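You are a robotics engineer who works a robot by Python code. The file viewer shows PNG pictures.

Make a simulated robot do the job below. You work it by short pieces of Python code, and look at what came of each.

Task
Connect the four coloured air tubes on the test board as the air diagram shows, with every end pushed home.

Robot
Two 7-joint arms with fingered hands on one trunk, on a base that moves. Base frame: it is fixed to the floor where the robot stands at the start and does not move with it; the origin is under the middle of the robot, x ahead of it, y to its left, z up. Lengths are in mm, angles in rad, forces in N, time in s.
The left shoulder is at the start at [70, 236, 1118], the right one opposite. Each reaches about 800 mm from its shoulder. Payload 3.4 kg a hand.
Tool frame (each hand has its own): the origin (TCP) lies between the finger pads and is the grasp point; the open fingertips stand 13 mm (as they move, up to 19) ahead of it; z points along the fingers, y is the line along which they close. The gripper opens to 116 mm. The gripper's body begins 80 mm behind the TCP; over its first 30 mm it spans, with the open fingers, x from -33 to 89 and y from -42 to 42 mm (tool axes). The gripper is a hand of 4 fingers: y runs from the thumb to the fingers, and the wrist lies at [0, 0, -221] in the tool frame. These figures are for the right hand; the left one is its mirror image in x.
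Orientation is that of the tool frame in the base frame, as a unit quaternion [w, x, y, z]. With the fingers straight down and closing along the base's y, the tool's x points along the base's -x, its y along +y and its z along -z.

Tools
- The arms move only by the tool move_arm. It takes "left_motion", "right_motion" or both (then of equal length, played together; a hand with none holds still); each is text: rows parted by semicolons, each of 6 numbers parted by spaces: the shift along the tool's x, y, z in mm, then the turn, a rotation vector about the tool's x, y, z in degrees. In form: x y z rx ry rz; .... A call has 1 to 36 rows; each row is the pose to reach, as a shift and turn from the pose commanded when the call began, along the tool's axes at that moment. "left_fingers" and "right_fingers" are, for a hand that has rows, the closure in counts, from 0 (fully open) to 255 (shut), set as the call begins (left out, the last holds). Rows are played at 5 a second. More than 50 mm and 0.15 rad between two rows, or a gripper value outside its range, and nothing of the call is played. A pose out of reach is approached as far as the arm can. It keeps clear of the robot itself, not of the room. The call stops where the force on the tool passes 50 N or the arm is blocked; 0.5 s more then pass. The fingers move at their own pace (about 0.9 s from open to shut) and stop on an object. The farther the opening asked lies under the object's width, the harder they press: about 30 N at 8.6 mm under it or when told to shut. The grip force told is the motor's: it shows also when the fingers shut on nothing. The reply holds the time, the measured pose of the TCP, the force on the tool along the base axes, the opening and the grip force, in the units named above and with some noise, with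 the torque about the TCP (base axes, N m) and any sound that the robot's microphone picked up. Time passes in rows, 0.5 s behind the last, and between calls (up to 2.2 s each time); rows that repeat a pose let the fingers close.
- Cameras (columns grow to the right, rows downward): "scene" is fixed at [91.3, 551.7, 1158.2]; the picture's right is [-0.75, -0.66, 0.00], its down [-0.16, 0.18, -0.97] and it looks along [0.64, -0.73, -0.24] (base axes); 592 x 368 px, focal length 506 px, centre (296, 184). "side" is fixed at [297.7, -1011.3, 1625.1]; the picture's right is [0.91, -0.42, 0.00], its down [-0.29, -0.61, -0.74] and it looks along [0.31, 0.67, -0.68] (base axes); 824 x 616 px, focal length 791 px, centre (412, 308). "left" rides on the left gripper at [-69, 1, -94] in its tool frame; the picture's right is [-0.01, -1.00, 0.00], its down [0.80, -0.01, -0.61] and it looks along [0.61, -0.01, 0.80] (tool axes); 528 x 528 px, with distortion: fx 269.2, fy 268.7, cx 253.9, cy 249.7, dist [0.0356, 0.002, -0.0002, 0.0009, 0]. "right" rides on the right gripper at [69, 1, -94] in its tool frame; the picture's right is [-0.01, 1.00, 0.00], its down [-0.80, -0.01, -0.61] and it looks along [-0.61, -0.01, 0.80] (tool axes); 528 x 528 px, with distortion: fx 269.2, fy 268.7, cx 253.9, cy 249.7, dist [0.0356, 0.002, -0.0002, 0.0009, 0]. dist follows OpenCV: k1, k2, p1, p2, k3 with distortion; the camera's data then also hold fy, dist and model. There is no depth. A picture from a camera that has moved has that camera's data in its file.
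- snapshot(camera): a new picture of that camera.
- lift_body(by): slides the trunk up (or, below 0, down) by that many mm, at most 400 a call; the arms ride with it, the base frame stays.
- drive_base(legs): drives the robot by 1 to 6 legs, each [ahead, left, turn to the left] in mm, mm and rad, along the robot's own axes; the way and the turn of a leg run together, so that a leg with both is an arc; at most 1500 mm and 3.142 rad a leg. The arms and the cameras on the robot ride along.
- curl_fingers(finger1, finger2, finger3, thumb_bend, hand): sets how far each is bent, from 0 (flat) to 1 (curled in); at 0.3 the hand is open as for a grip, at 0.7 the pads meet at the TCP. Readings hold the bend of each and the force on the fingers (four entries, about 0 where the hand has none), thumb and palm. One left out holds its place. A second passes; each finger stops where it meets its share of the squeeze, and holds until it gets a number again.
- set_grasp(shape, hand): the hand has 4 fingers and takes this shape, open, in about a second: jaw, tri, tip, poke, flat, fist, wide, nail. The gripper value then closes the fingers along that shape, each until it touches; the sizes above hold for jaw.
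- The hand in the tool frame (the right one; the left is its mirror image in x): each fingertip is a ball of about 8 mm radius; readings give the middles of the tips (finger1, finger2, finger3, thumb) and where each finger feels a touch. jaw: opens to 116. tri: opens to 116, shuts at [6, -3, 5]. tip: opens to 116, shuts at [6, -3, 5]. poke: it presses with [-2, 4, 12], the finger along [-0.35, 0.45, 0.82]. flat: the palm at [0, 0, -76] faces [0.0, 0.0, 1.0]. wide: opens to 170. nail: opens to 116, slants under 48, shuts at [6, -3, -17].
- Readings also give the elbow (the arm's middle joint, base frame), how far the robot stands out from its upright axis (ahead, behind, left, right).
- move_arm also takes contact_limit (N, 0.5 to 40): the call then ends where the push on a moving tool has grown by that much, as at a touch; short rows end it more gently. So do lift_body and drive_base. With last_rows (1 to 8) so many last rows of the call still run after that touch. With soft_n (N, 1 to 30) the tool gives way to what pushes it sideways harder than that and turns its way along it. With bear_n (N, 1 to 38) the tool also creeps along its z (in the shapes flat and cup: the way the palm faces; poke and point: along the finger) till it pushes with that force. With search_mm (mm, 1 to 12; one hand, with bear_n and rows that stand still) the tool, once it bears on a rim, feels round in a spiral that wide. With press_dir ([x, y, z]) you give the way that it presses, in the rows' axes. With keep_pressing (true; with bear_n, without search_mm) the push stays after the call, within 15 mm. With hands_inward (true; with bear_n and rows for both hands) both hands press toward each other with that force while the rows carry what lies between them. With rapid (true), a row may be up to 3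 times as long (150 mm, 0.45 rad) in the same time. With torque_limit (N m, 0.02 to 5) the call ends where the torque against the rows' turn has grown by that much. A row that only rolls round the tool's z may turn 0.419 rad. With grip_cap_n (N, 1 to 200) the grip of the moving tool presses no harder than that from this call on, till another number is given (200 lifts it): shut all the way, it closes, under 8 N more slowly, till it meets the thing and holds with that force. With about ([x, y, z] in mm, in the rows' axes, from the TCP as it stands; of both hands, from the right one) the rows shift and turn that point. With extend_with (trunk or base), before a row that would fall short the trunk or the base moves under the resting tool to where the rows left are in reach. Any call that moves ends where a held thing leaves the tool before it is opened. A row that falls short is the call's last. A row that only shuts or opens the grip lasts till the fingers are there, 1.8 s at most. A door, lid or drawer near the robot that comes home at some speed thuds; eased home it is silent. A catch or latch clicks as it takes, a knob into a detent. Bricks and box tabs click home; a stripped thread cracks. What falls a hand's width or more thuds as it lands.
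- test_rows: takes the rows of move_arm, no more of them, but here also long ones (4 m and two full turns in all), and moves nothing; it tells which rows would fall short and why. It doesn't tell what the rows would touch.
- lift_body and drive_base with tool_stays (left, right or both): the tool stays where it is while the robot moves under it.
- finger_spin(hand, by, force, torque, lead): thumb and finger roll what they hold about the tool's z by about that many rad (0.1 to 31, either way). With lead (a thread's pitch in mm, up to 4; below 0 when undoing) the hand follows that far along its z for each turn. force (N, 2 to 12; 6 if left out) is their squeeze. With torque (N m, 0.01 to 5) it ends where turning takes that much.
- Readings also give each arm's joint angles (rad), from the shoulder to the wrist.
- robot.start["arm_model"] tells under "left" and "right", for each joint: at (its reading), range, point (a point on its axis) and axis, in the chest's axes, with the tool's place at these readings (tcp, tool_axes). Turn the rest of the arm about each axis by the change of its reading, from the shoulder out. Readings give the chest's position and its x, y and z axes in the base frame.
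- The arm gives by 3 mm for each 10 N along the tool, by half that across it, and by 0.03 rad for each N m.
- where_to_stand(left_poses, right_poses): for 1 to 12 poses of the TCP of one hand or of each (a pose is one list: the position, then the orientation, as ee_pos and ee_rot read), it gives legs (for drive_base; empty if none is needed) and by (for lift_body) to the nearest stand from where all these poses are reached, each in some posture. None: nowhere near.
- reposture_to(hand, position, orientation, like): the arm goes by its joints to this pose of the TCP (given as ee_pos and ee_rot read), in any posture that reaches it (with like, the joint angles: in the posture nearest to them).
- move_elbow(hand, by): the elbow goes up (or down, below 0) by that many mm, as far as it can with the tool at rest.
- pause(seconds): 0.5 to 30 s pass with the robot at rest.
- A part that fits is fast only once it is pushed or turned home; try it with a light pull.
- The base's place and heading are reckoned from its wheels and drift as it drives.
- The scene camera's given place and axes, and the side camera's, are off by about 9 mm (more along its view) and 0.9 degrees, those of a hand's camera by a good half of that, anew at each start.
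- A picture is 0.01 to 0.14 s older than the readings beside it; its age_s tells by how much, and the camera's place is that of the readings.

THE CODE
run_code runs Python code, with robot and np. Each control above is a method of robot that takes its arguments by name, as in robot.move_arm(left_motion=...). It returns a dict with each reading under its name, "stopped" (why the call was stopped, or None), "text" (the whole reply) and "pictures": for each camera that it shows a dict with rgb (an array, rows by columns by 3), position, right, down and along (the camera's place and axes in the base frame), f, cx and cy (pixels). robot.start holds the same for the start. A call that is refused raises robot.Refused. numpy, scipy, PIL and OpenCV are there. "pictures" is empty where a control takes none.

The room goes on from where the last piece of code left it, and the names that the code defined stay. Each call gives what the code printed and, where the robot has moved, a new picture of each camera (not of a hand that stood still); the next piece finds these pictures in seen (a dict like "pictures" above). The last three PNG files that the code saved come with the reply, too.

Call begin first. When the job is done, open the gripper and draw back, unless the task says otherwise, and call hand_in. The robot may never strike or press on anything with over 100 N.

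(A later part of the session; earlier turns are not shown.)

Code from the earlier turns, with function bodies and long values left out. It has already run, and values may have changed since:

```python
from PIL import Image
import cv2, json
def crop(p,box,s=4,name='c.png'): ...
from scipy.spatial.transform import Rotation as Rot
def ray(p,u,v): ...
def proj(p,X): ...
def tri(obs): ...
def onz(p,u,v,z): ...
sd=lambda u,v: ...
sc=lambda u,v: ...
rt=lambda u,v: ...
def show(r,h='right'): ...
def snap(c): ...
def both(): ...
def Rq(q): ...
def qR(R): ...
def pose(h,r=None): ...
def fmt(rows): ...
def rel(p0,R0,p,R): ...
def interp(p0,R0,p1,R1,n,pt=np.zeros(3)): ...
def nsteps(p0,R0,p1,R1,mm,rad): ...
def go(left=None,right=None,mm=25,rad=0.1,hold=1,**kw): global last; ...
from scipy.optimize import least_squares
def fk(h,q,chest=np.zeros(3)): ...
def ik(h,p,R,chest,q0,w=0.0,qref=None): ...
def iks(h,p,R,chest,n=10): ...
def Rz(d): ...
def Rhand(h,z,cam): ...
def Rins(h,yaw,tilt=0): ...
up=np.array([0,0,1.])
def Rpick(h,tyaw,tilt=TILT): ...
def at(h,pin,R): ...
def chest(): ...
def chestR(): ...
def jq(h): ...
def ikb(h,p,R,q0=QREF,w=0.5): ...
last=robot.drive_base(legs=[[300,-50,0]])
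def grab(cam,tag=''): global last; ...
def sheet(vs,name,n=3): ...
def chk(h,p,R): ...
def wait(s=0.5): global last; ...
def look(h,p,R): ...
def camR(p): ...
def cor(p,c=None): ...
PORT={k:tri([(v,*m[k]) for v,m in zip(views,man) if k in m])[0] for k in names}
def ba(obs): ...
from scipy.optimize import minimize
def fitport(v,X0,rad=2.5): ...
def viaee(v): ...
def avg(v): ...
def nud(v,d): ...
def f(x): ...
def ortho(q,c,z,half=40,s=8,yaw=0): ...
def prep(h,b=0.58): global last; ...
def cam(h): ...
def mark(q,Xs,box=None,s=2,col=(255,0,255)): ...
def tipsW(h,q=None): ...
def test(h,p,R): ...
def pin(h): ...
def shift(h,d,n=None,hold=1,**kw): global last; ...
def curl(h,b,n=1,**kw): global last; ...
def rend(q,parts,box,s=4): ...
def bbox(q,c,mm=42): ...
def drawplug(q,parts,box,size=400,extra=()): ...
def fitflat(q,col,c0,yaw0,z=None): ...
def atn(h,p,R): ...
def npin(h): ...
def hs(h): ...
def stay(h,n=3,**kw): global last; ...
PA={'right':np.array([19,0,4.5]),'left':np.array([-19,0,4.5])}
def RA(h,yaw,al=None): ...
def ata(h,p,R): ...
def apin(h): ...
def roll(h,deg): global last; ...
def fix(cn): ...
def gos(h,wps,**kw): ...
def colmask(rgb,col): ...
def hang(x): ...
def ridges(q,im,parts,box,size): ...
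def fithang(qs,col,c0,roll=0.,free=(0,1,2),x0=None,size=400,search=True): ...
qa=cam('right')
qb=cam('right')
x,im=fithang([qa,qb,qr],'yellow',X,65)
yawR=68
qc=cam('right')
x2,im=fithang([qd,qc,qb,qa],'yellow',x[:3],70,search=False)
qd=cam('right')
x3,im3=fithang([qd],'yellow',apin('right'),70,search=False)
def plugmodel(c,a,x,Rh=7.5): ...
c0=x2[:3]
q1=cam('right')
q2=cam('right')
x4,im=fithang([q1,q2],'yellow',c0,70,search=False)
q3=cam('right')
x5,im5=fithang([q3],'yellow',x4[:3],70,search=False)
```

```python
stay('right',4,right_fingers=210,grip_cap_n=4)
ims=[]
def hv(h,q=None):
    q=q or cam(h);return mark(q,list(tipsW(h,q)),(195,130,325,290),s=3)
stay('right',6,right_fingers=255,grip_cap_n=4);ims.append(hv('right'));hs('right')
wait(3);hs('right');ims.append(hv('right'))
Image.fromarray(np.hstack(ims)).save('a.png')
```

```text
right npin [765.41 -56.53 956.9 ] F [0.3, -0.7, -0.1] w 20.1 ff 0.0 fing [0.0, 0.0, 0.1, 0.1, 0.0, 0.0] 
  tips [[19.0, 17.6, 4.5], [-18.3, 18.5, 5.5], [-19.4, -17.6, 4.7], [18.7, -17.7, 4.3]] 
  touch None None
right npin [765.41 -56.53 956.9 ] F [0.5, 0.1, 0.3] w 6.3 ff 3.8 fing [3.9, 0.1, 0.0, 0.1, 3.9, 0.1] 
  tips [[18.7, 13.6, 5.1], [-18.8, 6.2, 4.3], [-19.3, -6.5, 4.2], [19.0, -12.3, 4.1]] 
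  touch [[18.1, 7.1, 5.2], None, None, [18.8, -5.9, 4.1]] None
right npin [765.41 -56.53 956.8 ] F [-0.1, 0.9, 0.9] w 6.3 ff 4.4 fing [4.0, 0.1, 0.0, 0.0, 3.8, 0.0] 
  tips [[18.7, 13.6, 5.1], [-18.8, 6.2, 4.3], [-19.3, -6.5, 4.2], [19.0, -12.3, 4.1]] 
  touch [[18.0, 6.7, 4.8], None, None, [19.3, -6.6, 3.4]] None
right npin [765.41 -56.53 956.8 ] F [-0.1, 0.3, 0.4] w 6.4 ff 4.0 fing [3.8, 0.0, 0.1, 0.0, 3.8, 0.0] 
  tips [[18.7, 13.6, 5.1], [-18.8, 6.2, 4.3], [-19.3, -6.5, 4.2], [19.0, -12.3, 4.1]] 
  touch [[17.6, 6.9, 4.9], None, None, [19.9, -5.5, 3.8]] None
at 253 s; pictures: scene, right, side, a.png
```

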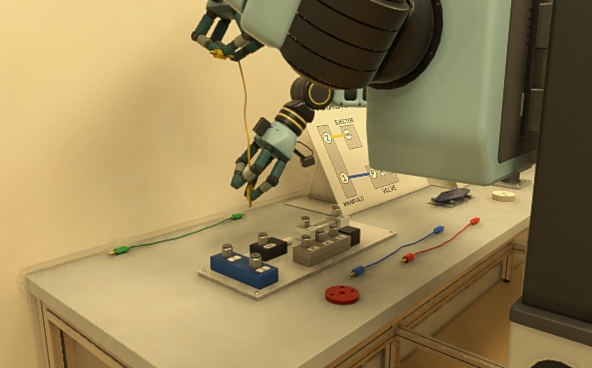

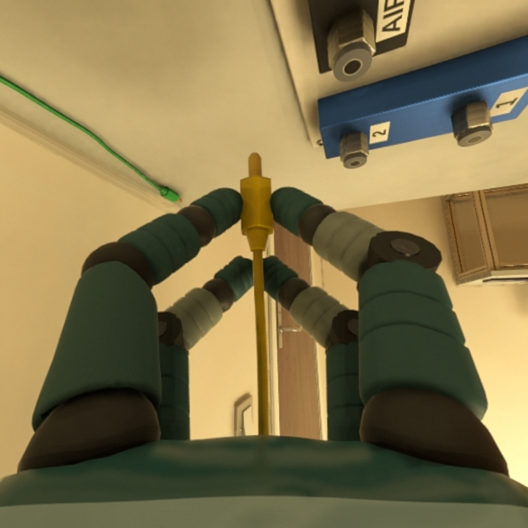

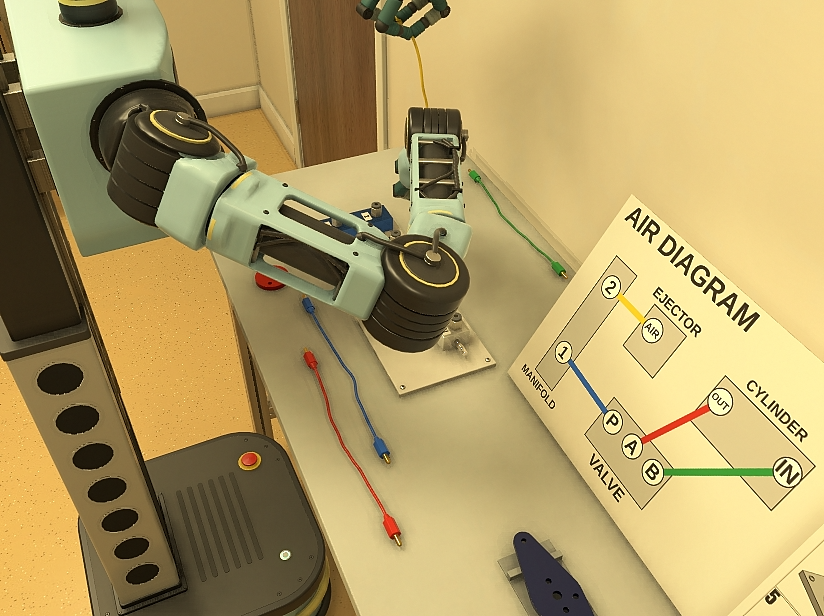

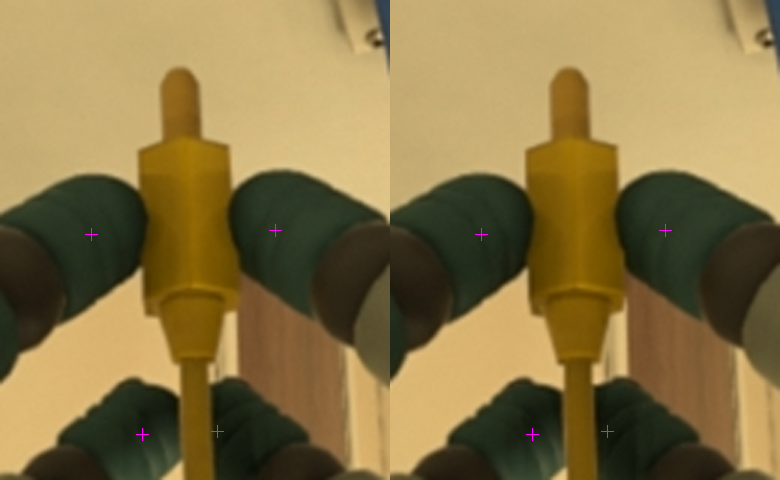

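```python
ims=[]
for cap in (8,12):
    stay('right',6,right_fingers=255,grip_cap_n=cap);wait(2);hs('right');ims.append(hv('right'))
shift('right',[0,0,4],n=2);wait(2);hs('right');ims.append(hv('right'))
Image.fromarray(np.hstack(ims)).save('a.png')
```

```text
right npin [765.41 -56.53 956.8 ] F [-0.1, 0.5, -0.3] w 5.7 ff 7.9 fing [7.1, 0.0, 0.1, 0.0, 7.1, 0.0] 
  tips [[19.1, 12.3, 4.0], [-18.8, 6.2, 4.3], [-19.3, -6.5, 4.2], [19.0, -12.3, 4.1]] 
  touch [[17.8, 6.4, 3.3], None, None, [18.4, -6.1, 4.4]] None
right npin [765.41 -56.53 956.9 ] F [-0.8, 0.1, -0.5] w 5.7 ff 8.3 fing [7.1, 0.1, 0.1, 0.0, 7.1, 0.0] 
  tips [[19.1, 12.3, 4.0], [-18.8, 6.2, 4.3], [-19.3, -6.5, 4.2], [19.0, -12.3, 4.1]] 
  touch [[17.4, 6.6, 4.0], None, None, [19.7, -6.4, 3.7]] None
right npin [765.41 -56.53 956.8 ] F [0.3, 0.2, 0.1] w 5.7 ff 11.8 fing [10.4, 0.0, 0.0, 0.1, 10.4, 0.1] 
  tips [[19.1, 12.3, 4.0], [-18.9, 4.6, 3.1], [-19.3, -6.5, 4.2], [19.0, -12.3, 4.1]] 
  touch [[18.3, 7.1, 3.9], None, None, [19.4, -5.4, 4.0]] None
right npin [765.41 -56.53 956.8 ] F [-0.3, -0.2, 0.4] w 5.7 ff 11.5 fing [10.4, 0.0, 0.1, 0.0, 10.4, 0.1] 
  tips [[19.1, 12.3, 4.0], [-18.9, 4.6, 3.1], [-19.3, -6.5, 4.2], [19.0, -12.3, 4.1]] 
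  touch [[17.6, 7.4, 4.3], None, None, [18.5, -6.0, 3.9]] None
right pin [771.52 -45.87 943.77] F [0.8, 0.8, -0.3] M [0.0, -0.01, 0.02] w 5.7 fing [10.4, 0.0, 0.0, 0.0, 10.4, 0.0] stop None
right npin [766.51 -58.73 960.8 ] F [-0.1, 0.6, -0.5] w 5.7 ff 11.4 fing [10.5, 0.0, 0.1, 0.0, 10.4, 0.0] 
  tips [[19.1, 12.3, 4.0], [-18.9, 4.6, 3.1], [-19.3, -6.5, 4.2], [19.0, -12.3, 4.1]] 
  touch [[17.1, 6.4, 3.8], None, None, [19.3, -5.7, 3.4]] None
at 267 s; pictures: scene, right, side, a.png
```

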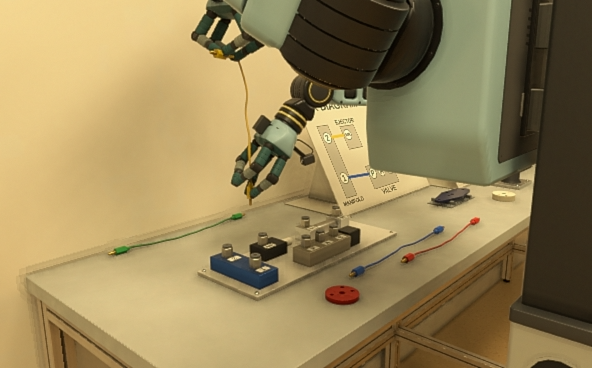

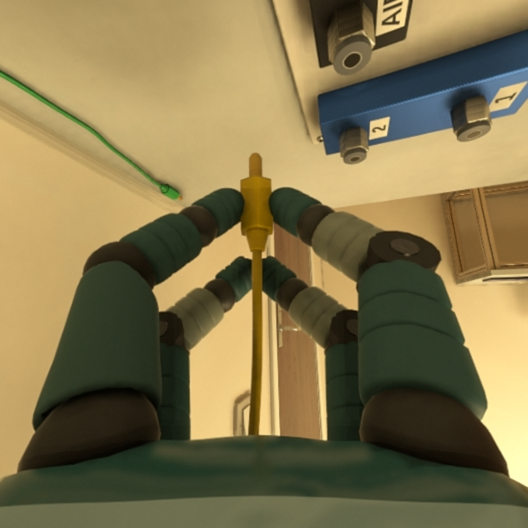

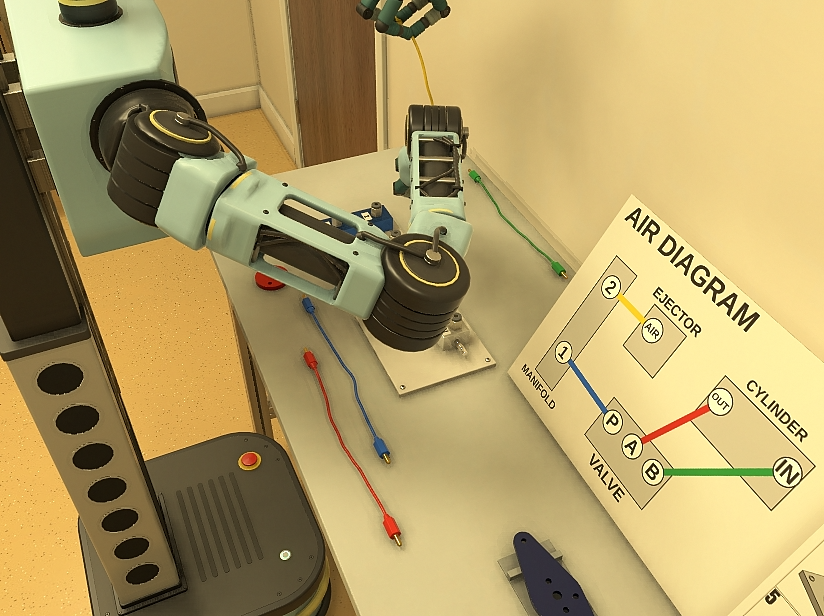

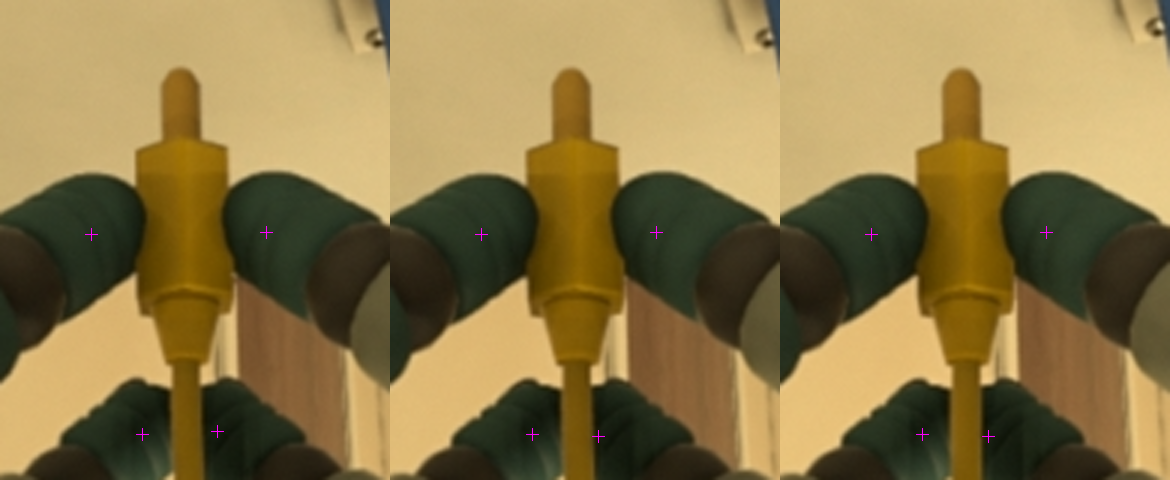

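```python
def totool(h,X,q=None):
    p,R=q['pose'][h] if q else pose(h);return R.T@(np.array(X)-p)
def toworld(h,x,q=None):
    p,R=q['pose'][h] if q else pose(h);return p+R@np.array(x)
def localize(q,ks,rad=3.0,sp=1.0,sr=0.12,verbose=True):
    o={}
    for k in ks:
        uv0=proj(q,PORT[k])
        if not(12<uv0[0]<516 and 12<uv0[1]<430): continue
        qq=dict(q);qq['cam']=None;uv,c=fitport(qq,PORT[k],rad)
        if verbose:print(k,uv-uv0,'%.2f'%c,end='; ')
        if c<1.0:o[k]=uv
    if not o: return q,np.zeros(6)
    X=np.array([PORT[k] for k in o]);uv=np.array(list(o.values()))
    s=least_squares(lambda d:np.r_[((proj(nud(q,d),X)-uv)/.35).ravel(),d[:3]/sp,d[3:]/sr],np.zeros(6),loss='soft_l1')
    q2=nud(q,s.x);h=q['cam'];p,R=q['pose'][h];dR=Rot.from_rotvec(np.radians(s.x[3:])).as_matrix()
    q2['pose']=dict(q['pose']);q2['pose'][h]=(q2['position']+dR@(p-q['position']),dR@R)
    if verbose:print('nudge',s.x)
    return q2,s.x
def heldtip(h,q,col,fwd=0.):
    # plug pose in the pinch: depth fixed by the pinch, the rest from the picture
    p,R=q['pose'][h];c0=p+R@PA[h];f=R[:,2]*[1,1,0];f/=np.linalg.norm(f);l=np.cross(up,f);c0=c0+f*fwd
    yaw=np.degrees(np.arctan2(f[1],f[0]));b=bbox(q,c0,38);M=colmask(q['rgb'][b[1]:b[3],b[0]:b[2]],col)
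    dark=cv2.GaussianBlur(q['rgb'][b[1]:b[3],b[0]:b[2]].astype(float),(0,0),1);fing=(dark[...,1]>dark[...,0]*.95)&(dark[...,1]<110)&(dark[...,2]>dark[...,1]*.55)&(dark[...,2]<dark[...,1]*1.05)
    W=1-cv2.dilate(fing.astype(np.uint8),np.ones((3,3)))
    def mod(y):
        a=-up+l*np.radians(y[2]);a/=np.linalg.norm(a);c=c0+l*y[0]+up*y[1];return plugmodel(c,a,f),c,a
    def cost(y):
        m=mod(y)[0];A=rend(q,m[:3],b);return (W*(A-M)**2*(1-rend(q,m[3:],b)*(1-A))).sum()
    y=np.zeros(3)
    for k in (2,1): y=minimize(cost,y,method='Nelder-Mead',options={'initial_simplex':y+np.vstack([0*y,k*np.eye(3)]),'xatol':.05,'fatol':.05}).x
    m,c,a=mod(y);print('held: lateral, up, lean',y)
    return R.T@(c+26*a-p),R.T@a,drawplug(q,m,b)
TIP={};AX={}
q=cam('right');TIP['right'],AX['right'],im0=heldtip('right',q,'yellow');print(TIP,AX)
Rr=RA('right',yawR)
go(right=(PORT['AIR']+[0,0,8]-Rr@TIP['right'],Rr),left=(pose('left')[0]+[-35,25,-55],None),mm=8)
q=cam('right');q2,d=localize(q,['AIR','2','1']);tipw=toworld('right',TIP['right'],q2);print('tip-port',Rz(yawR).T@(tipw-PORT['AIR']))
Image.fromarray(np.hstack([im0,drawplug(q2,[],bbox(q2,PORT['AIR']+[0,0,12],32),extra=[tipw,PORT['AIR'],PORT['2']])])).save('a.png')
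```

```text
held: lateral, up, lean [ 0.68  0.19 -1.28]
{'right': array([35.49,  0.07, 24.35])} {'right': array([ 0.64, -0.02,  0.77])}
left at [ 713.7   11.7 1098.8] err [ 0.9  1.2 -0.4] rot err 0.23 F [0.0, -0.1, -0.4] w 0.0 stop None
right at [722.3 -45.2 904.5] err [-0.55  1.52  1.34] rot err 0.22 F [-0.3, -0.1, -0.8] w 5.7 stop None
AIR [ 2.29 -4.73] 0.11; 2 [4.24 2.19] 1.17; 1 [ 3.22 -2.06] 0.39; nudge [ 1.62  1.49  0.73 -0.03 -0.08  0.02]
tip-port [ 2.88  0.25 10.48]
at 273 s; pictures: scene, right, left, side, a.png
```

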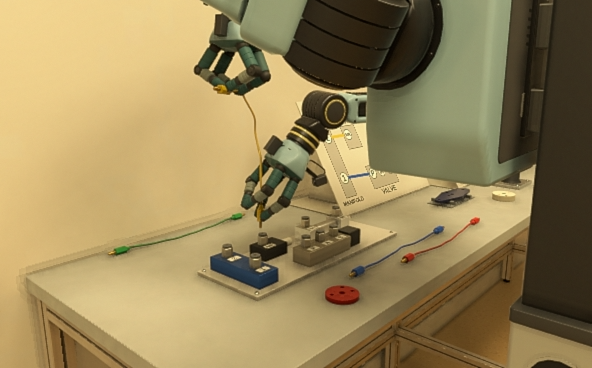

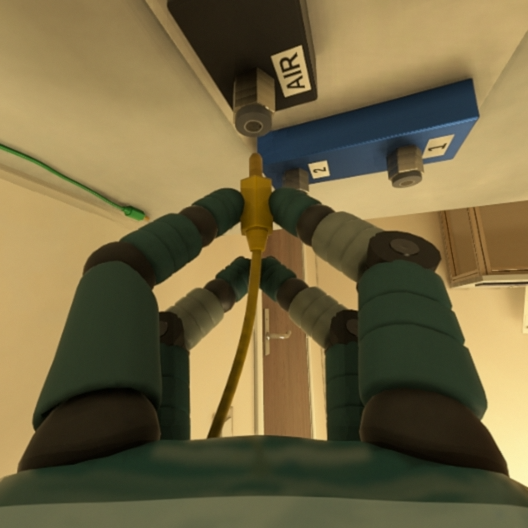

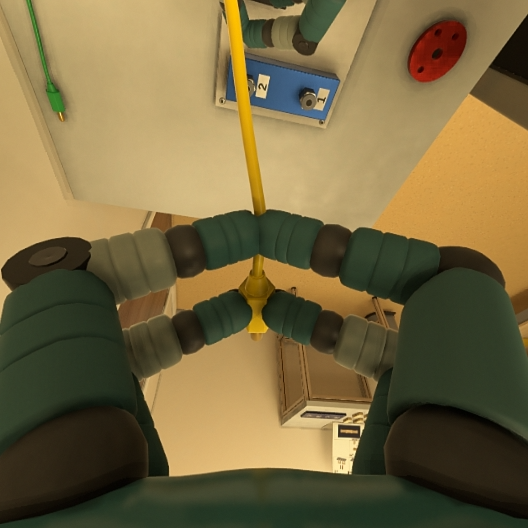

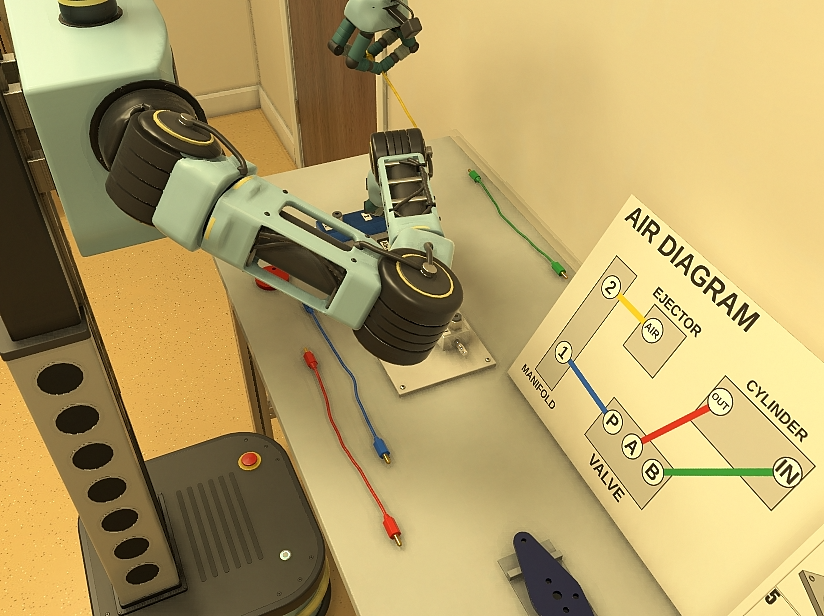

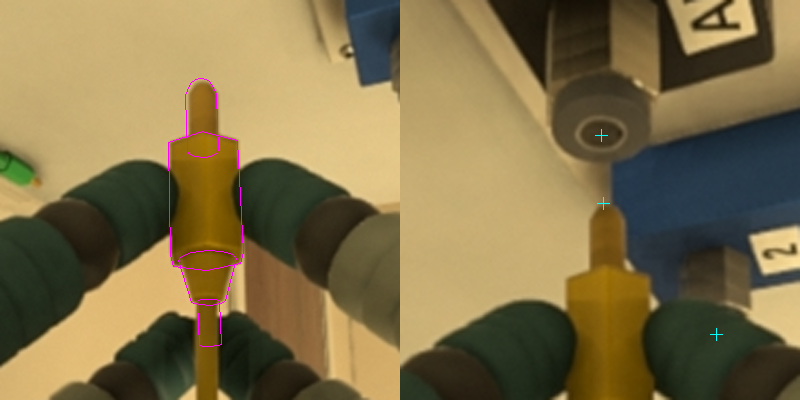

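```python
def portview(h,k,ks=None,size=400):
    q=cam(h);q2,d=localize(q,ks or [k],verbose=False);tipw=toworld(h,TIP[h],q2)
    f=q['pose'][h][1][:,2];yw=np.degrees(np.arctan2(f[1],f[0]))
    print('tip-port (fwd,left,up)',Rz(yw).T@(tipw-PORT[k]),'nudge',d[:3])
    return drawplug(q2,[],bbox(q2,PORT[k]+[0,0,10],30),size,extra=[tipw,PORT[k]]),tipw-PORT[k]
shift('right',Rz(yawR)@[-2.6,-0.3,-6],n=3);i1,e=portview('right','AIR',['AIR','1'])
shift('right',[0,0,-14],n=14,contact_limit=2.0);i2,e=portview('right','AIR',['1']);hs('right')
Image.fromarray(np.hstack([i1,i2])).save('a.png')
```

```text
right pin [727.57 -31.3  905.77] F [0.1, 0.8, -0.1] M [0.0, 0.02, 0.03] w 6.4 fing [11.9, 0.0, 0.1, 0.0, 11.9, 0.1] stop None
tip-port (fwd,left,up) [-0.43 -0.11  3.83] nudge [1.58 0.54 1.99]
right pin [727.67 -31.8  896.77] F [-1.2, -0.7, -0.1] M [0.0, 0.03, 0.03] w 6.5 fing [12.1, 0.0, 0.0, 0.0, 12.2, 0.0] stop stopped in row 11 (right hand): the force on the tool changed by as much as was asked; the commanded pose now lies on the row's line, as far along as the tool got
tip-port (fwd,left,up) [-1.73  1.06 -6.86] nudge [0. 0. 0.]
right npin [722.27 -44.82 913.92] F [0.2, -1.0, -0.5] w 6.5 ff 11.9 fing [12.2, 0.1, 0.1, 0.0, 12.2, 0.0] 
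  tips [[19.1, 12.3, 4.0], [-18.9, 4.6, 3.1], [-19.3, -6.5, 4.2], [19.0, -11.2, 3.1]] 
  touch [[18.2, 7.8, 3.9], None, None, [20.1, -6.0, 4.2]] None
at 281 s; pictures: scene, right, side, a.png
```

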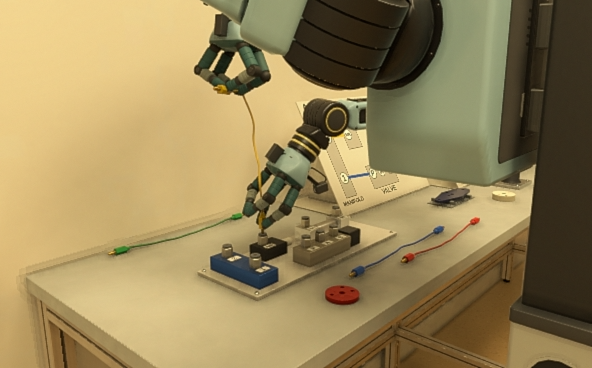

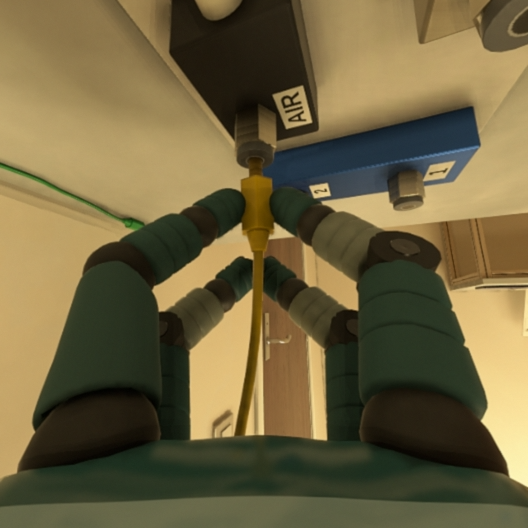

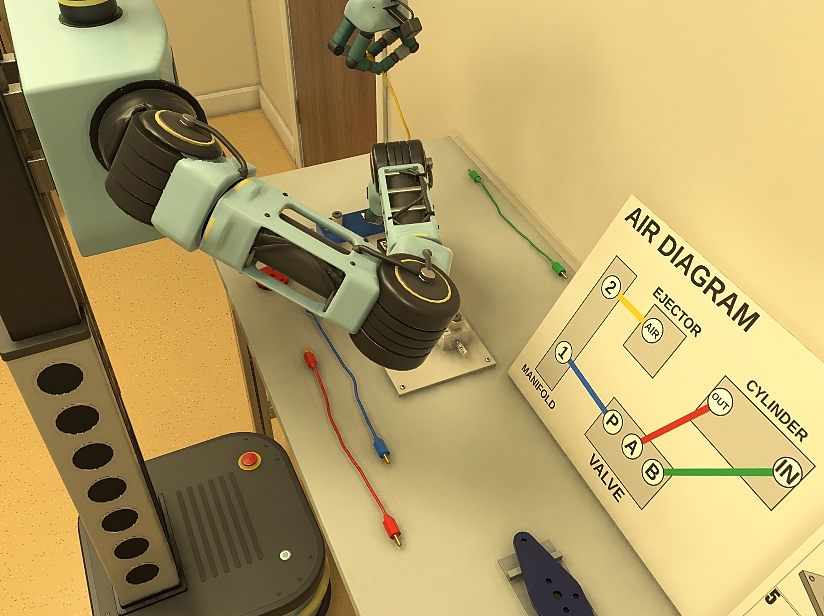

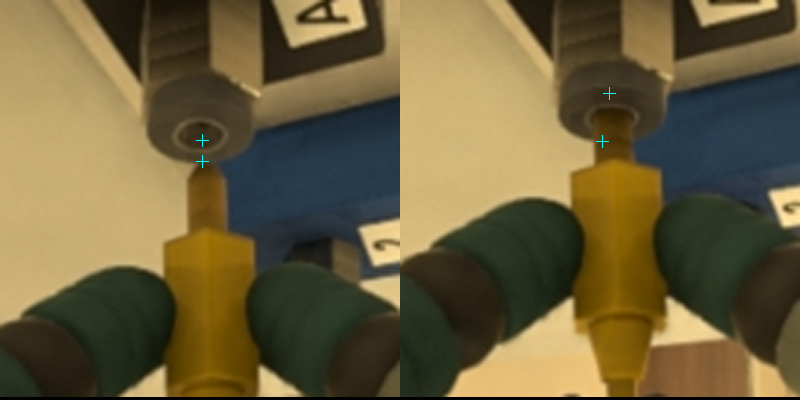

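```python
def snd(): print('sound:',[l for l in last['text'].split('\n') if 'sound' in l or 'click' in l or 'heard' in l])
def hz(h,box=(205,110,305,260),s=4): 
    q=cam(h);return mark(q,[],box,s=s)
ims=[]
for i in range(3):
    shift('right',[0,0,-4],n=4,hold=3,contact_limit=8.0);snd();print(last.get('right_mean force'),apin('right'));ims.append(hz('right'))
    if last['stopped']: break
Image.fromarray(np.hstack(ims)).save('a.png')
```

```text
right pin [728.46 -32.11 895.2 ] F [-0.7, -0.7, 3.6] M [-0.06, 0.04, -0.02] w 6.4 fing [11.9, 0.0, 0.0, 0.1, 11.9, 0.1] stop None
sound: []
[-0.18, -0.57, 3.97] [717.72 -59.11 870.72]
right pin [727.66 -31.91 891.9 ] F [-0.6, -1.0, 6.4] M [-0.05, 0.01, -0.03] w 6.5 fing [12.3, 0.0, 0.1, 0.0, 12.4, 0.0] stop None
sound: []
[-0.56, -0.75, 5.88] [716.92 -58.91 867.42]
right pin [726.94 -32.61 888.61] F [-0.4, -1.2, 10.3] M [-0.13, 0.05, -0.03] w 6.9 fing [13.4, 0.0, 0.1, 0.1, 13.4, 0.0] stop None
sound: []
[-0.31, -0.32, 10.39] [716.24 -59.61 864.11]
at 290 s; pictures: scene, right, side, a.png
```

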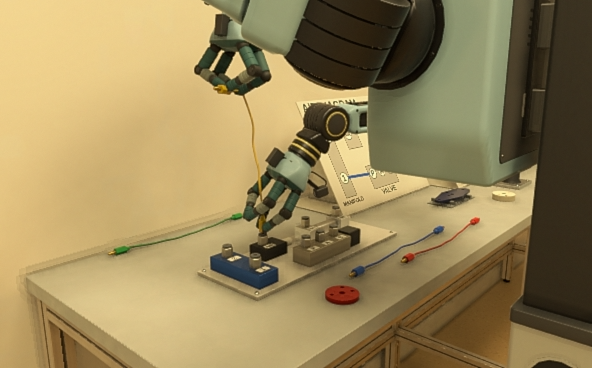

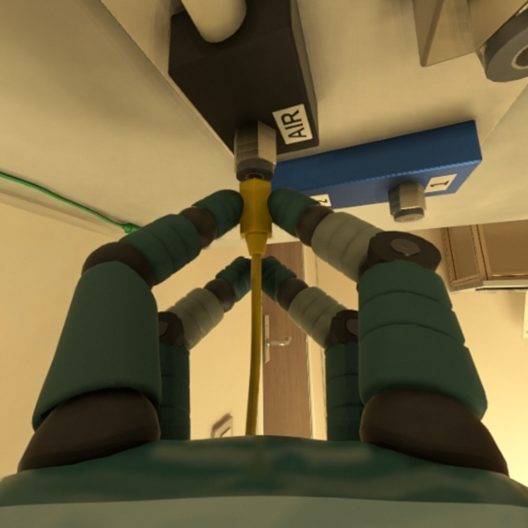

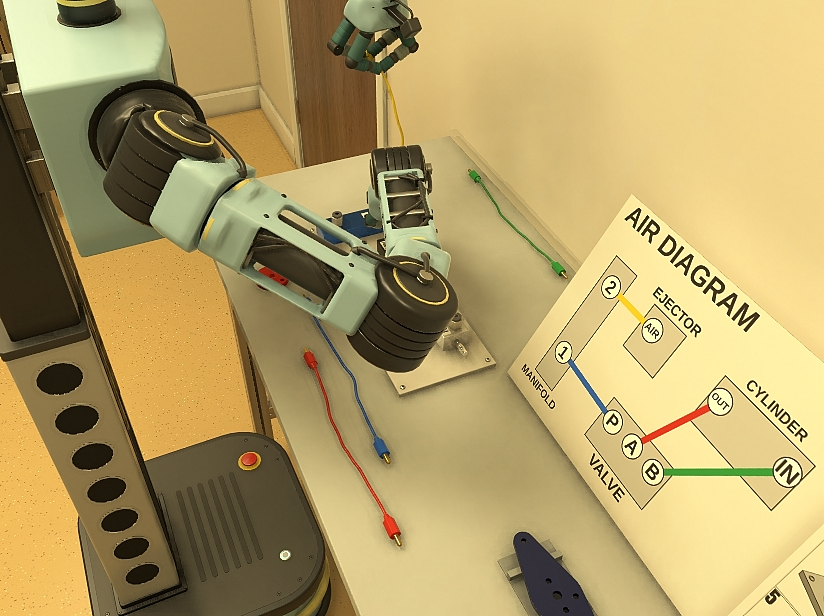

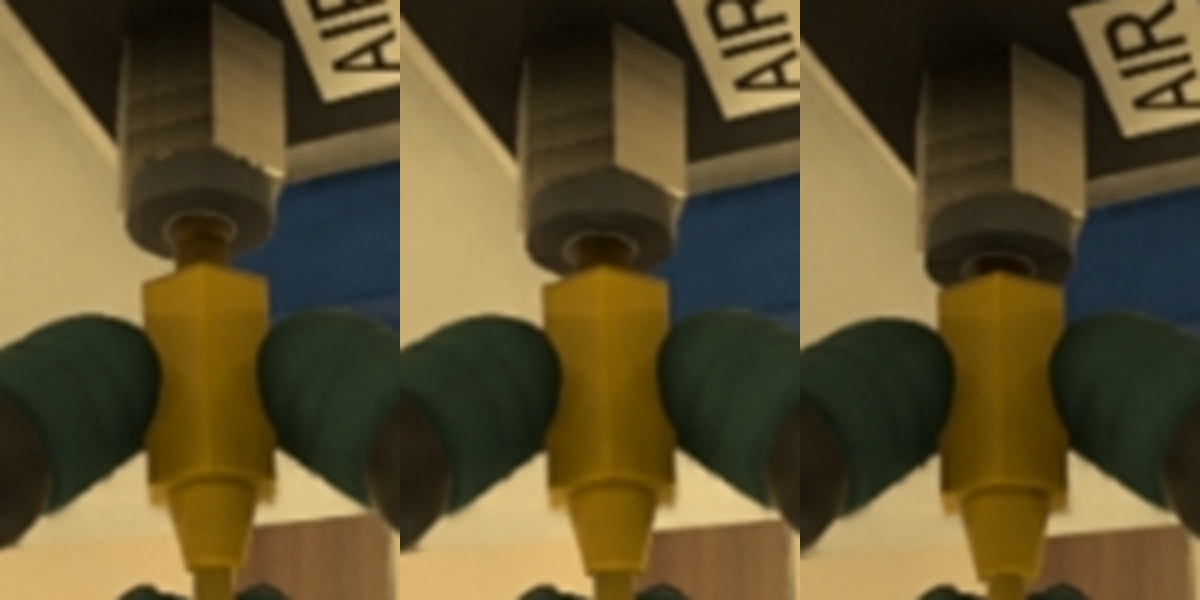

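```python
ims=[]
stay('right',4,right_fingers=255,grip_cap_n=17)
for i in range(4):
    shift('right',[0,0,-1.5],n=3,hold=3,contact_limit=12.0);snd();print(last.get('right_mean force'),apin('right'));ims.append(hz('right'))
    if last['stopped'] or last['right_mean force'][2]>19: break
print(last['text'][-400:])
Image.fromarray(np.hstack(ims)).save('a.png')
```

```text
right npin [721.82 -45.76 905.23] F [0.8, -0.4, 10.0] w 7.3 ff 17.2 fing [17.6, 0.0, 0.1, 0.0, 17.7, 0.1] 
  tips [[20.2, 10.8, 4.3], [-19.4, 5.4, 2.9], [-19.2, -4.7, 4.0], [19.7, -11.1, 4.5]] 
  touch [[18.8, 7.9, 4.2], None, None, [18.9, -6.1, 4.2]] None
right pin [727.64 -31.21 890.31] F [-0.3, -0.9, 12.5] M [-0.14, 0.09, 0.03] w 7.3 fing [17.8, 0.0, 0.0, 0.0, 18.0, 0.0] stop None
sound: []
[-0.38, -0.73, 12.16] [716.94 -58.21 865.81]
right pin [728.24 -31.71 886.81] F [-0.5, -1.0, 9.0] M [-0.1, 0.05, 0.07] w 7.3 fing [17.6, 0.0, 0.0, 0.0, 17.4, 0.0] stop None
sound: ['heard: snap']
[-0.68, -0.64, 8.9] [717.54 -58.71 862.31]
right pin [728.64 -32.01 886.21] F [-0.2, -0.2, 8.6] M [-0.07, 0.02, -0.01] w 7.3 fing [17.3, 0.0, 0.0, 0.0, 17.5, 0.0] stop None
sound: []
[-0.21, -0.1, 8.87] [717.94 -59.01 861.71]
right pin [728.97 -31.59 884.85] F [0.2, -0.1, 13.3] M [-0.14, 0.03, -0.02] w 7.3 fing [18.1, 0.0, 0.1, 0.1, 18.3, 0.1] stop None
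sound: []
[-0.04, -0.34, 12.91] [718.21 -58.65 860.45]
[[19.2, 6.3, 4.2], -, -, [17.2, -7.2, 3.7]]
right_joint angles: [0.974, 0.791, -1.408, 2.054, 1.028, -0.824, -1.501]
right_elbow: [542.9, -459.0, 1074.9]
trunk travel left (down, up): [-697.0, 243.0]
robot x, y, heading: [293.2, -47.3, 0.003]
stands out: [485.0, 263.0, 364.0, 476.0]
chest position: [298.4, -47.1, 1189.6]
chest axes: [[1.0, 0.0, -0.0014], [0.0, 1.0, 0.0005], [0.0014, -0.0005, 1.0]]
at 304 s; pictures: scene, right, side, a.png
```

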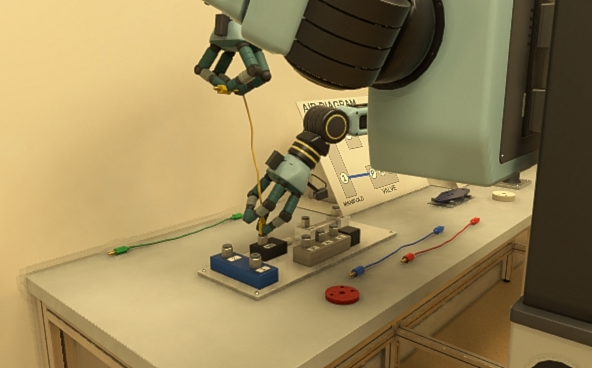

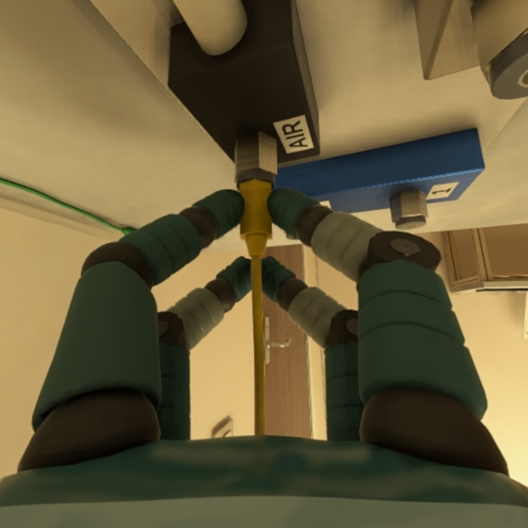

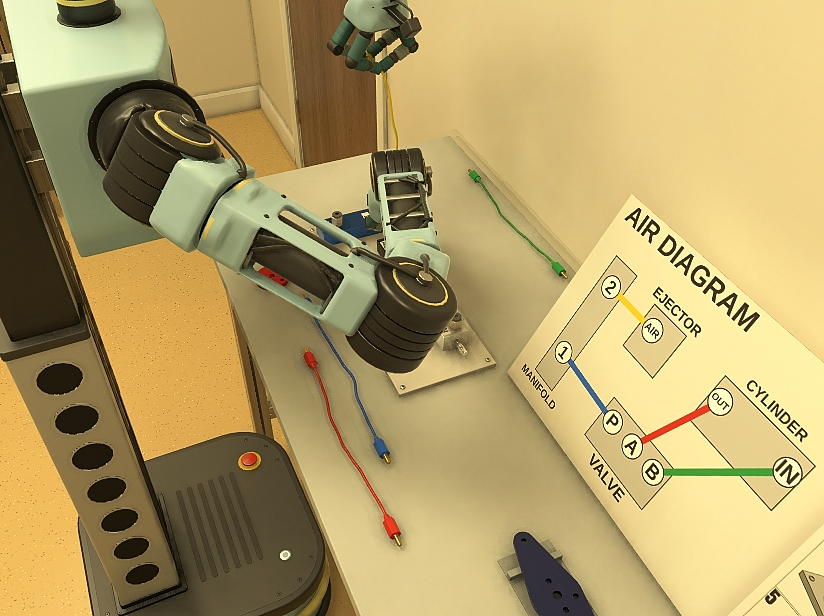

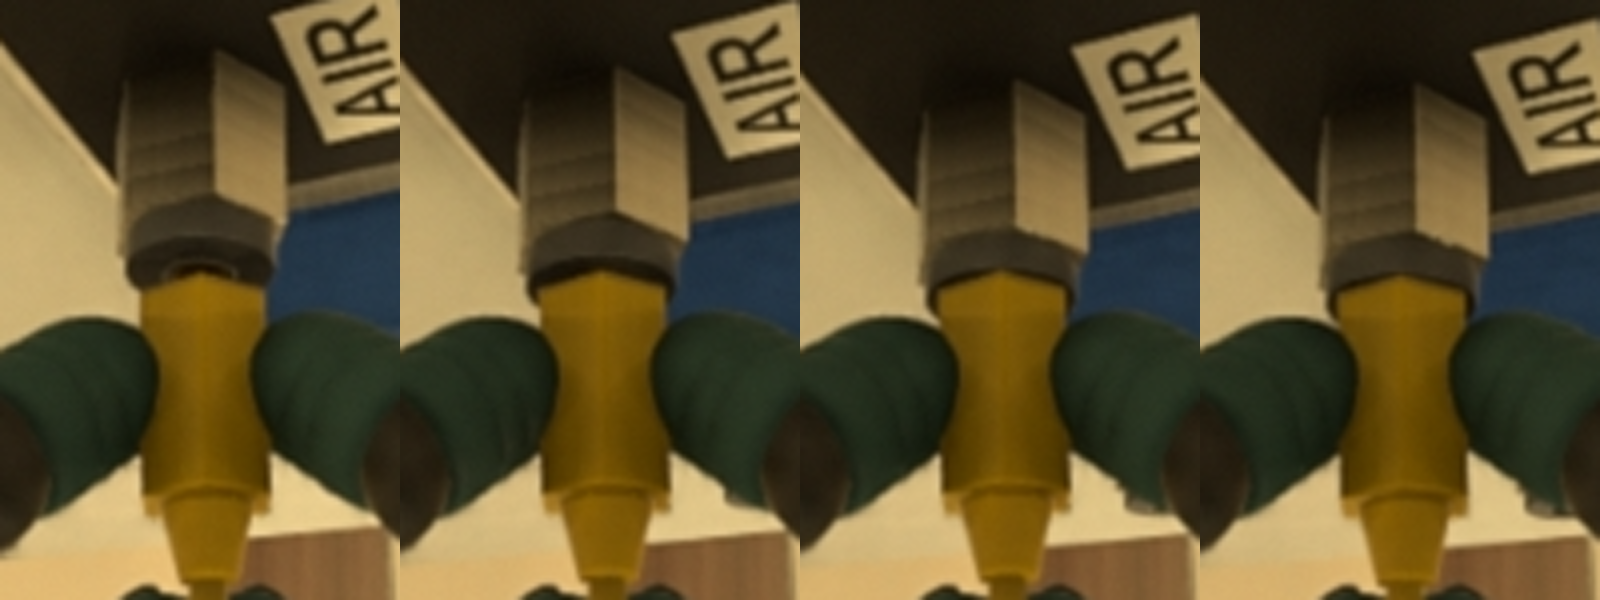

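```python
def mf(h): return np.array(last.get(h+'_mean force',last[h+'_contact_force']))
def pulltest(h,lim=-3.5):
    for i in range(10):
        f=mf(h)[2]
        if f<lim: break
        shift(h,[0,0,max(0.7,min(3,(f-lim)*0.22))],n=2,hold=3);snd()
    print('pull',mf(h))
def relax(h):
    for i in range(3):
        f=mf(h)
        if abs(f[2]-2)<1.5: break
        shift(h,[0,0,(f[2]-2)*0.25],n=2,hold=3)
shift('right',[0,0,-1],n=2,hold=3);print(mf('right'));i0=hz('right')
pulltest('right');i1=hz('right');relax('right')
stay('right',4,right_fingers=205);i2=hz('right')
Rr=pose('right')[1]
shift('right',-Rr[:,2]*20-Rz(yawR)@[20,0,0],n=5)
shift('right',-Rr[:,2]*25-Rz(yawR)@[30,0,0],n=4,right_fingers=190)
Image.fromarray(np.hstack([i0,i1,i2])).save('a.png')
```

```text
right pin [728.98 -31.73 884.62] F [0.9, 1.2, 15.7] M [-0.19, 0.07, -0.01] w 7.3 fing [17.7, 0.0, 0.0, 0.0, 18.9, 0.0] stop None
[ 1.15  0.5  15.48]
right pin [728.98 -31.74 885.13] F [0.7, -0.1, 8.1] M [-0.11, 0.08, 0.02] w 7.2 fing [17.0, 0.0, 0.0, 0.0, 17.9, 0.1] stop None
sound: []
right pin [728.19 -31.03 885.11] F [1.0, 0.8, 3.6] M [-0.01, 0.02, -0.02] w 6.9 fing [16.1, 0.0, 0.0, 0.0, 16.9, 0.0] stop None
sound: []
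right pin [728.49 -30.91 885.58] F [-0.4, 0.0, -1.1] M [0.01, 0.03, -0.02] w 6.8 fing [15.9, 0.0, 0.0, 0.0, 15.7, 0.0] stop None
sound: []
right pin [728.49 -30.91 885.58] F [-1.1, -1.4, -0.8] M [-0.02, 0.01, -0.01] w 6.8 fing [15.8, 0.0, 0.2, 0.0, 15.8, 0.0] stop None
sound: []
right pin [728.66 -31.32 886.92] F [0.7, -2.4, -2.7] M [0.03, -0.01, 0.05] w 6.8 fing [15.4, 0.0, 0.0, 0.0, 16.1, 0.0] stop None
sound: []
right pin [728.79 -31.44 887.13] F [0.0, 0.6, -4.8] M [0.07, -0.02, 0.0] w 6.8 fing [15.3, 0.1, 0.0, 0.1, 15.5, 0.1] stop None
sound: []
pull [-0.01 -0.21 -4.95]
right pin [728.69 -31.43 886.61] F [0.7, 0.7, 1.2] M [0.0, -0.01, 0.02] w 6.8 fing [15.5, 0.1, 0.0, 0.1, 16.2, 0.0] stop None
right pin [728.69 -31.53 886.61] F [0.9, 0.5, 1.6] M [0.0, -0.02, 0.01] w 6.8 fing [15.1, 0.1, 0.0, 0.0, 16.0, 0.0] stop None
right npin [722.97 -45.5  902.33] F [0.4, -0.2, -0.1] w 21.1 ff 0.0 fing [0.0, 0.0, 0.0, 0.0, 0.1, 0.1] 
  tips [[18.7, 20.3, 5.1], [-18.6, 19.4, 3.5], [-18.7, -18.6, 4.6], [18.7, -19.7, 4.5]] 
  touch None None
right pin [715.69 -61.34 900.23] F [-0.2, 0.3, -0.4] M [-0.03, -0.01, 0.0] w 21.8 fing [0.1, 0.0, 0.1, 0.0, 0.1, 0.1] stop None
right pin [ 698.59 -103.44  920.03] F [-1.1, 0.1, -0.2] M [0.01, 0.01, 0.0] w 29.4 fing [0.0, 0.0, 0.0, 0.0, 0.0, 0.0] stop None
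at 327 s; pictures: scene, right, side, a.png
```

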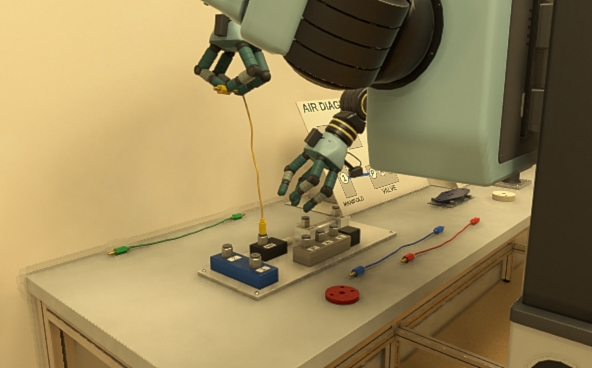

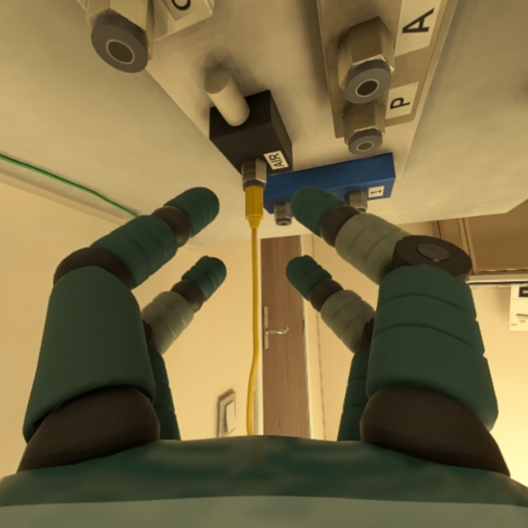

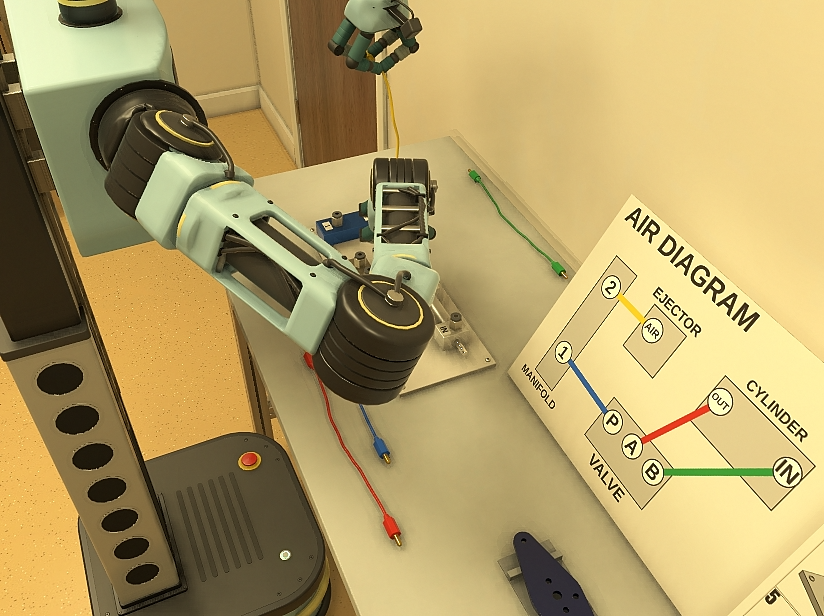

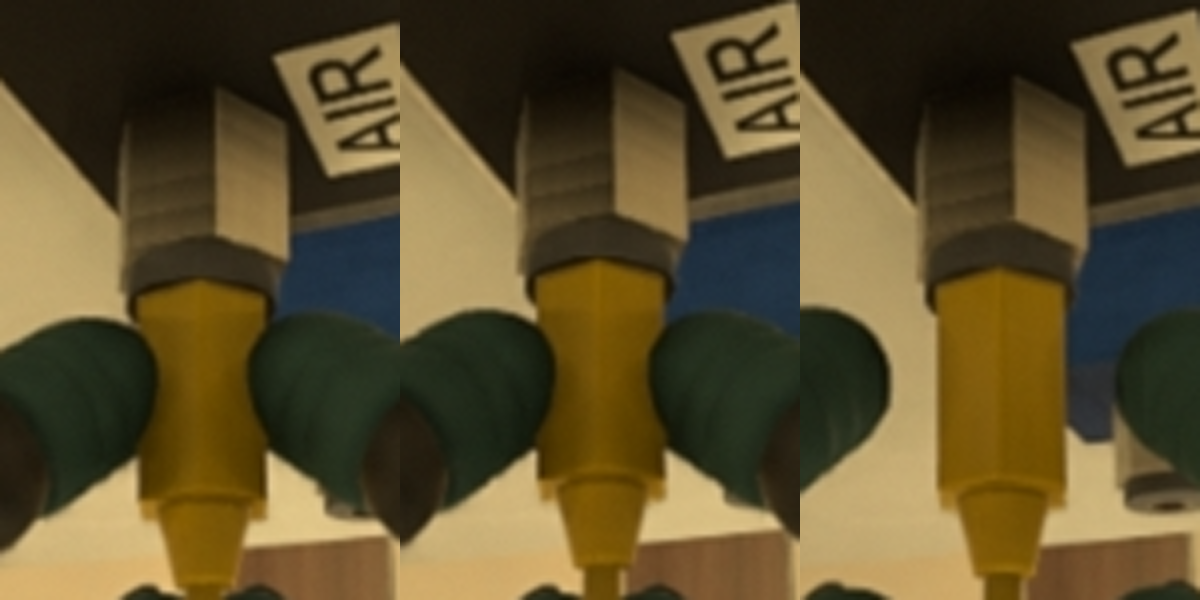

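```python
gos('left',[atn('left',[790,50,1060],Rins('left',-72,70)),atn('left',[800,70,1000],Rins('left',-62,35)),atn('left',[765,55,945],Rins('left',-60,5))],mm=10,rad=.07)
hs('left');print(jq('left'),last['left_elbow'])
gos('right',[ata('right',[665,-75,925],RA('right',55))]);print(jq('right'))
ql=cam('left');qr=cam('right')
def fitheld(h,qs,col,c0t,a0t,x0t,size=400):
    # full 5-dof fit in the holding hand's tool frame
    p,R=qs[0]['pose'][h];c0=p+R@c0t;boxes=[bbox(q,c0,38) for q in qs];Ms=[colmask(q['rgb'][b[1]:b[3],b[0]:b[2]],col) for q,b in zip(qs,boxes)]
    Ws=[]
    for q,b in zip(qs,boxes):
        d=cv2.GaussianBlur(q['rgb'][b[1]:b[3],b[0]:b[2]].astype(float),(0,0),1);fg=(d[...,1]>d[...,0]*.95)&(d[...,1]<120)&(d[...,2]>d[...,1]*.5)&(d[...,2]<d[...,1]*1.05)&(d[...,1]<d[...,0]*1.9)
        Ws.append(1-cv2.dilate(fg.astype(np.uint8),np.ones((3,3))))
    def mod(y):
        dR=Rot.from_rotvec(np.radians([0,y[3],y[4]])).as_matrix();ct=c0t+y[:3];a=dR@a0t
        return plugmodel(p+R@ct,R@a,R@dR@x0t),ct,a
    def cost(y):
        m=mod(y)[0];t=0
        for q,b,M,W in zip(qs,boxes,Ms,Ws):
            A=rend(q,m[:2],b);t+=(W*(A-M)**2*(1-np.maximum(rend(q,m[3:],b)*0,rend(q,m[2:3],b))*(1-A))*1.0).sum() if col!='yellow' else (W*(np.maximum(rend(q,m[:3],b),rend(q,m[3:],b))-M)**2).sum()
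        return t
    y=np.zeros(5)
    for k in (3,1.5): y=minimize(cost,y,method='Nelder-Mead',options={'initial_simplex':y+np.vstack([0*y,k*np.diag([1,1,1,2,2])]),'xatol':.05,'fatol':.05}).x
    m,ct,a=mod(y);print('fit',y,'centre',ct,'axis',a)
    return ct,a,np.hstack([drawplug(q,m,b,size) for q,b in zip(qs,boxes)])
ct,a,im=fitheld('left',[ql,qr],'yellow',np.array([19,0.5,-12.]),np.array([1.,0,0]),np.array([0,1.,0]))
Image.fromarray(im).save('a.png')
```

```text
left at [ 797.6   25.9 1052.8] err [ 0.23 -1.43  2.75] rot err 0.36 F [-0.3, 0.9, 0.1] w 0.0 stop None
left at [ 811.4   48.3 1002.5] err [-0.45  0.58 -3.03] rot err 0.50 F [-0.1, -0.3, -1.1] w 0.0 stop None
left at [775.7  38.7 962.6] err [1.16 0.23 0.2 ] rot err 0.24 F [0.6, 0.8, 0.5] w 0.0 stop None
left npin [766.18  55.24 945.19] F [0.6, 0.8, 0.5] w 0.0 ff 29.7 fing [0.0, 0.0, 0.0, 0.0, 0.0, 0.0] 
  tips [[-18.4, 5.5, -18.1], [19.1, 5.9, -21.9], [19.7, -3.6, -23.4], [-18.9, -4.0, -17.9]] 
  touch None None
[ 0.25  1.02 -0.73  1.99  2.62 -0.31 -0.18] [427.3, 410.4, 1039.4]
right at [672.5 -66.9 938.3] err [ 0.81 -1.45 -2.36] rot err 0.14 F [0.2, 0.1, -0.1] w 29.4 stop None
[ 0.96  0.91 -1.33  2.43  0.79 -1.07 -1.  ]
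fit [  1.71   1.17   6.54 -19.2    2.52] centre [20.71  1.67 -5.46] axis [0.94 0.04 0.33]
at 339 s; pictures: scene, right, left, side, a.png
```

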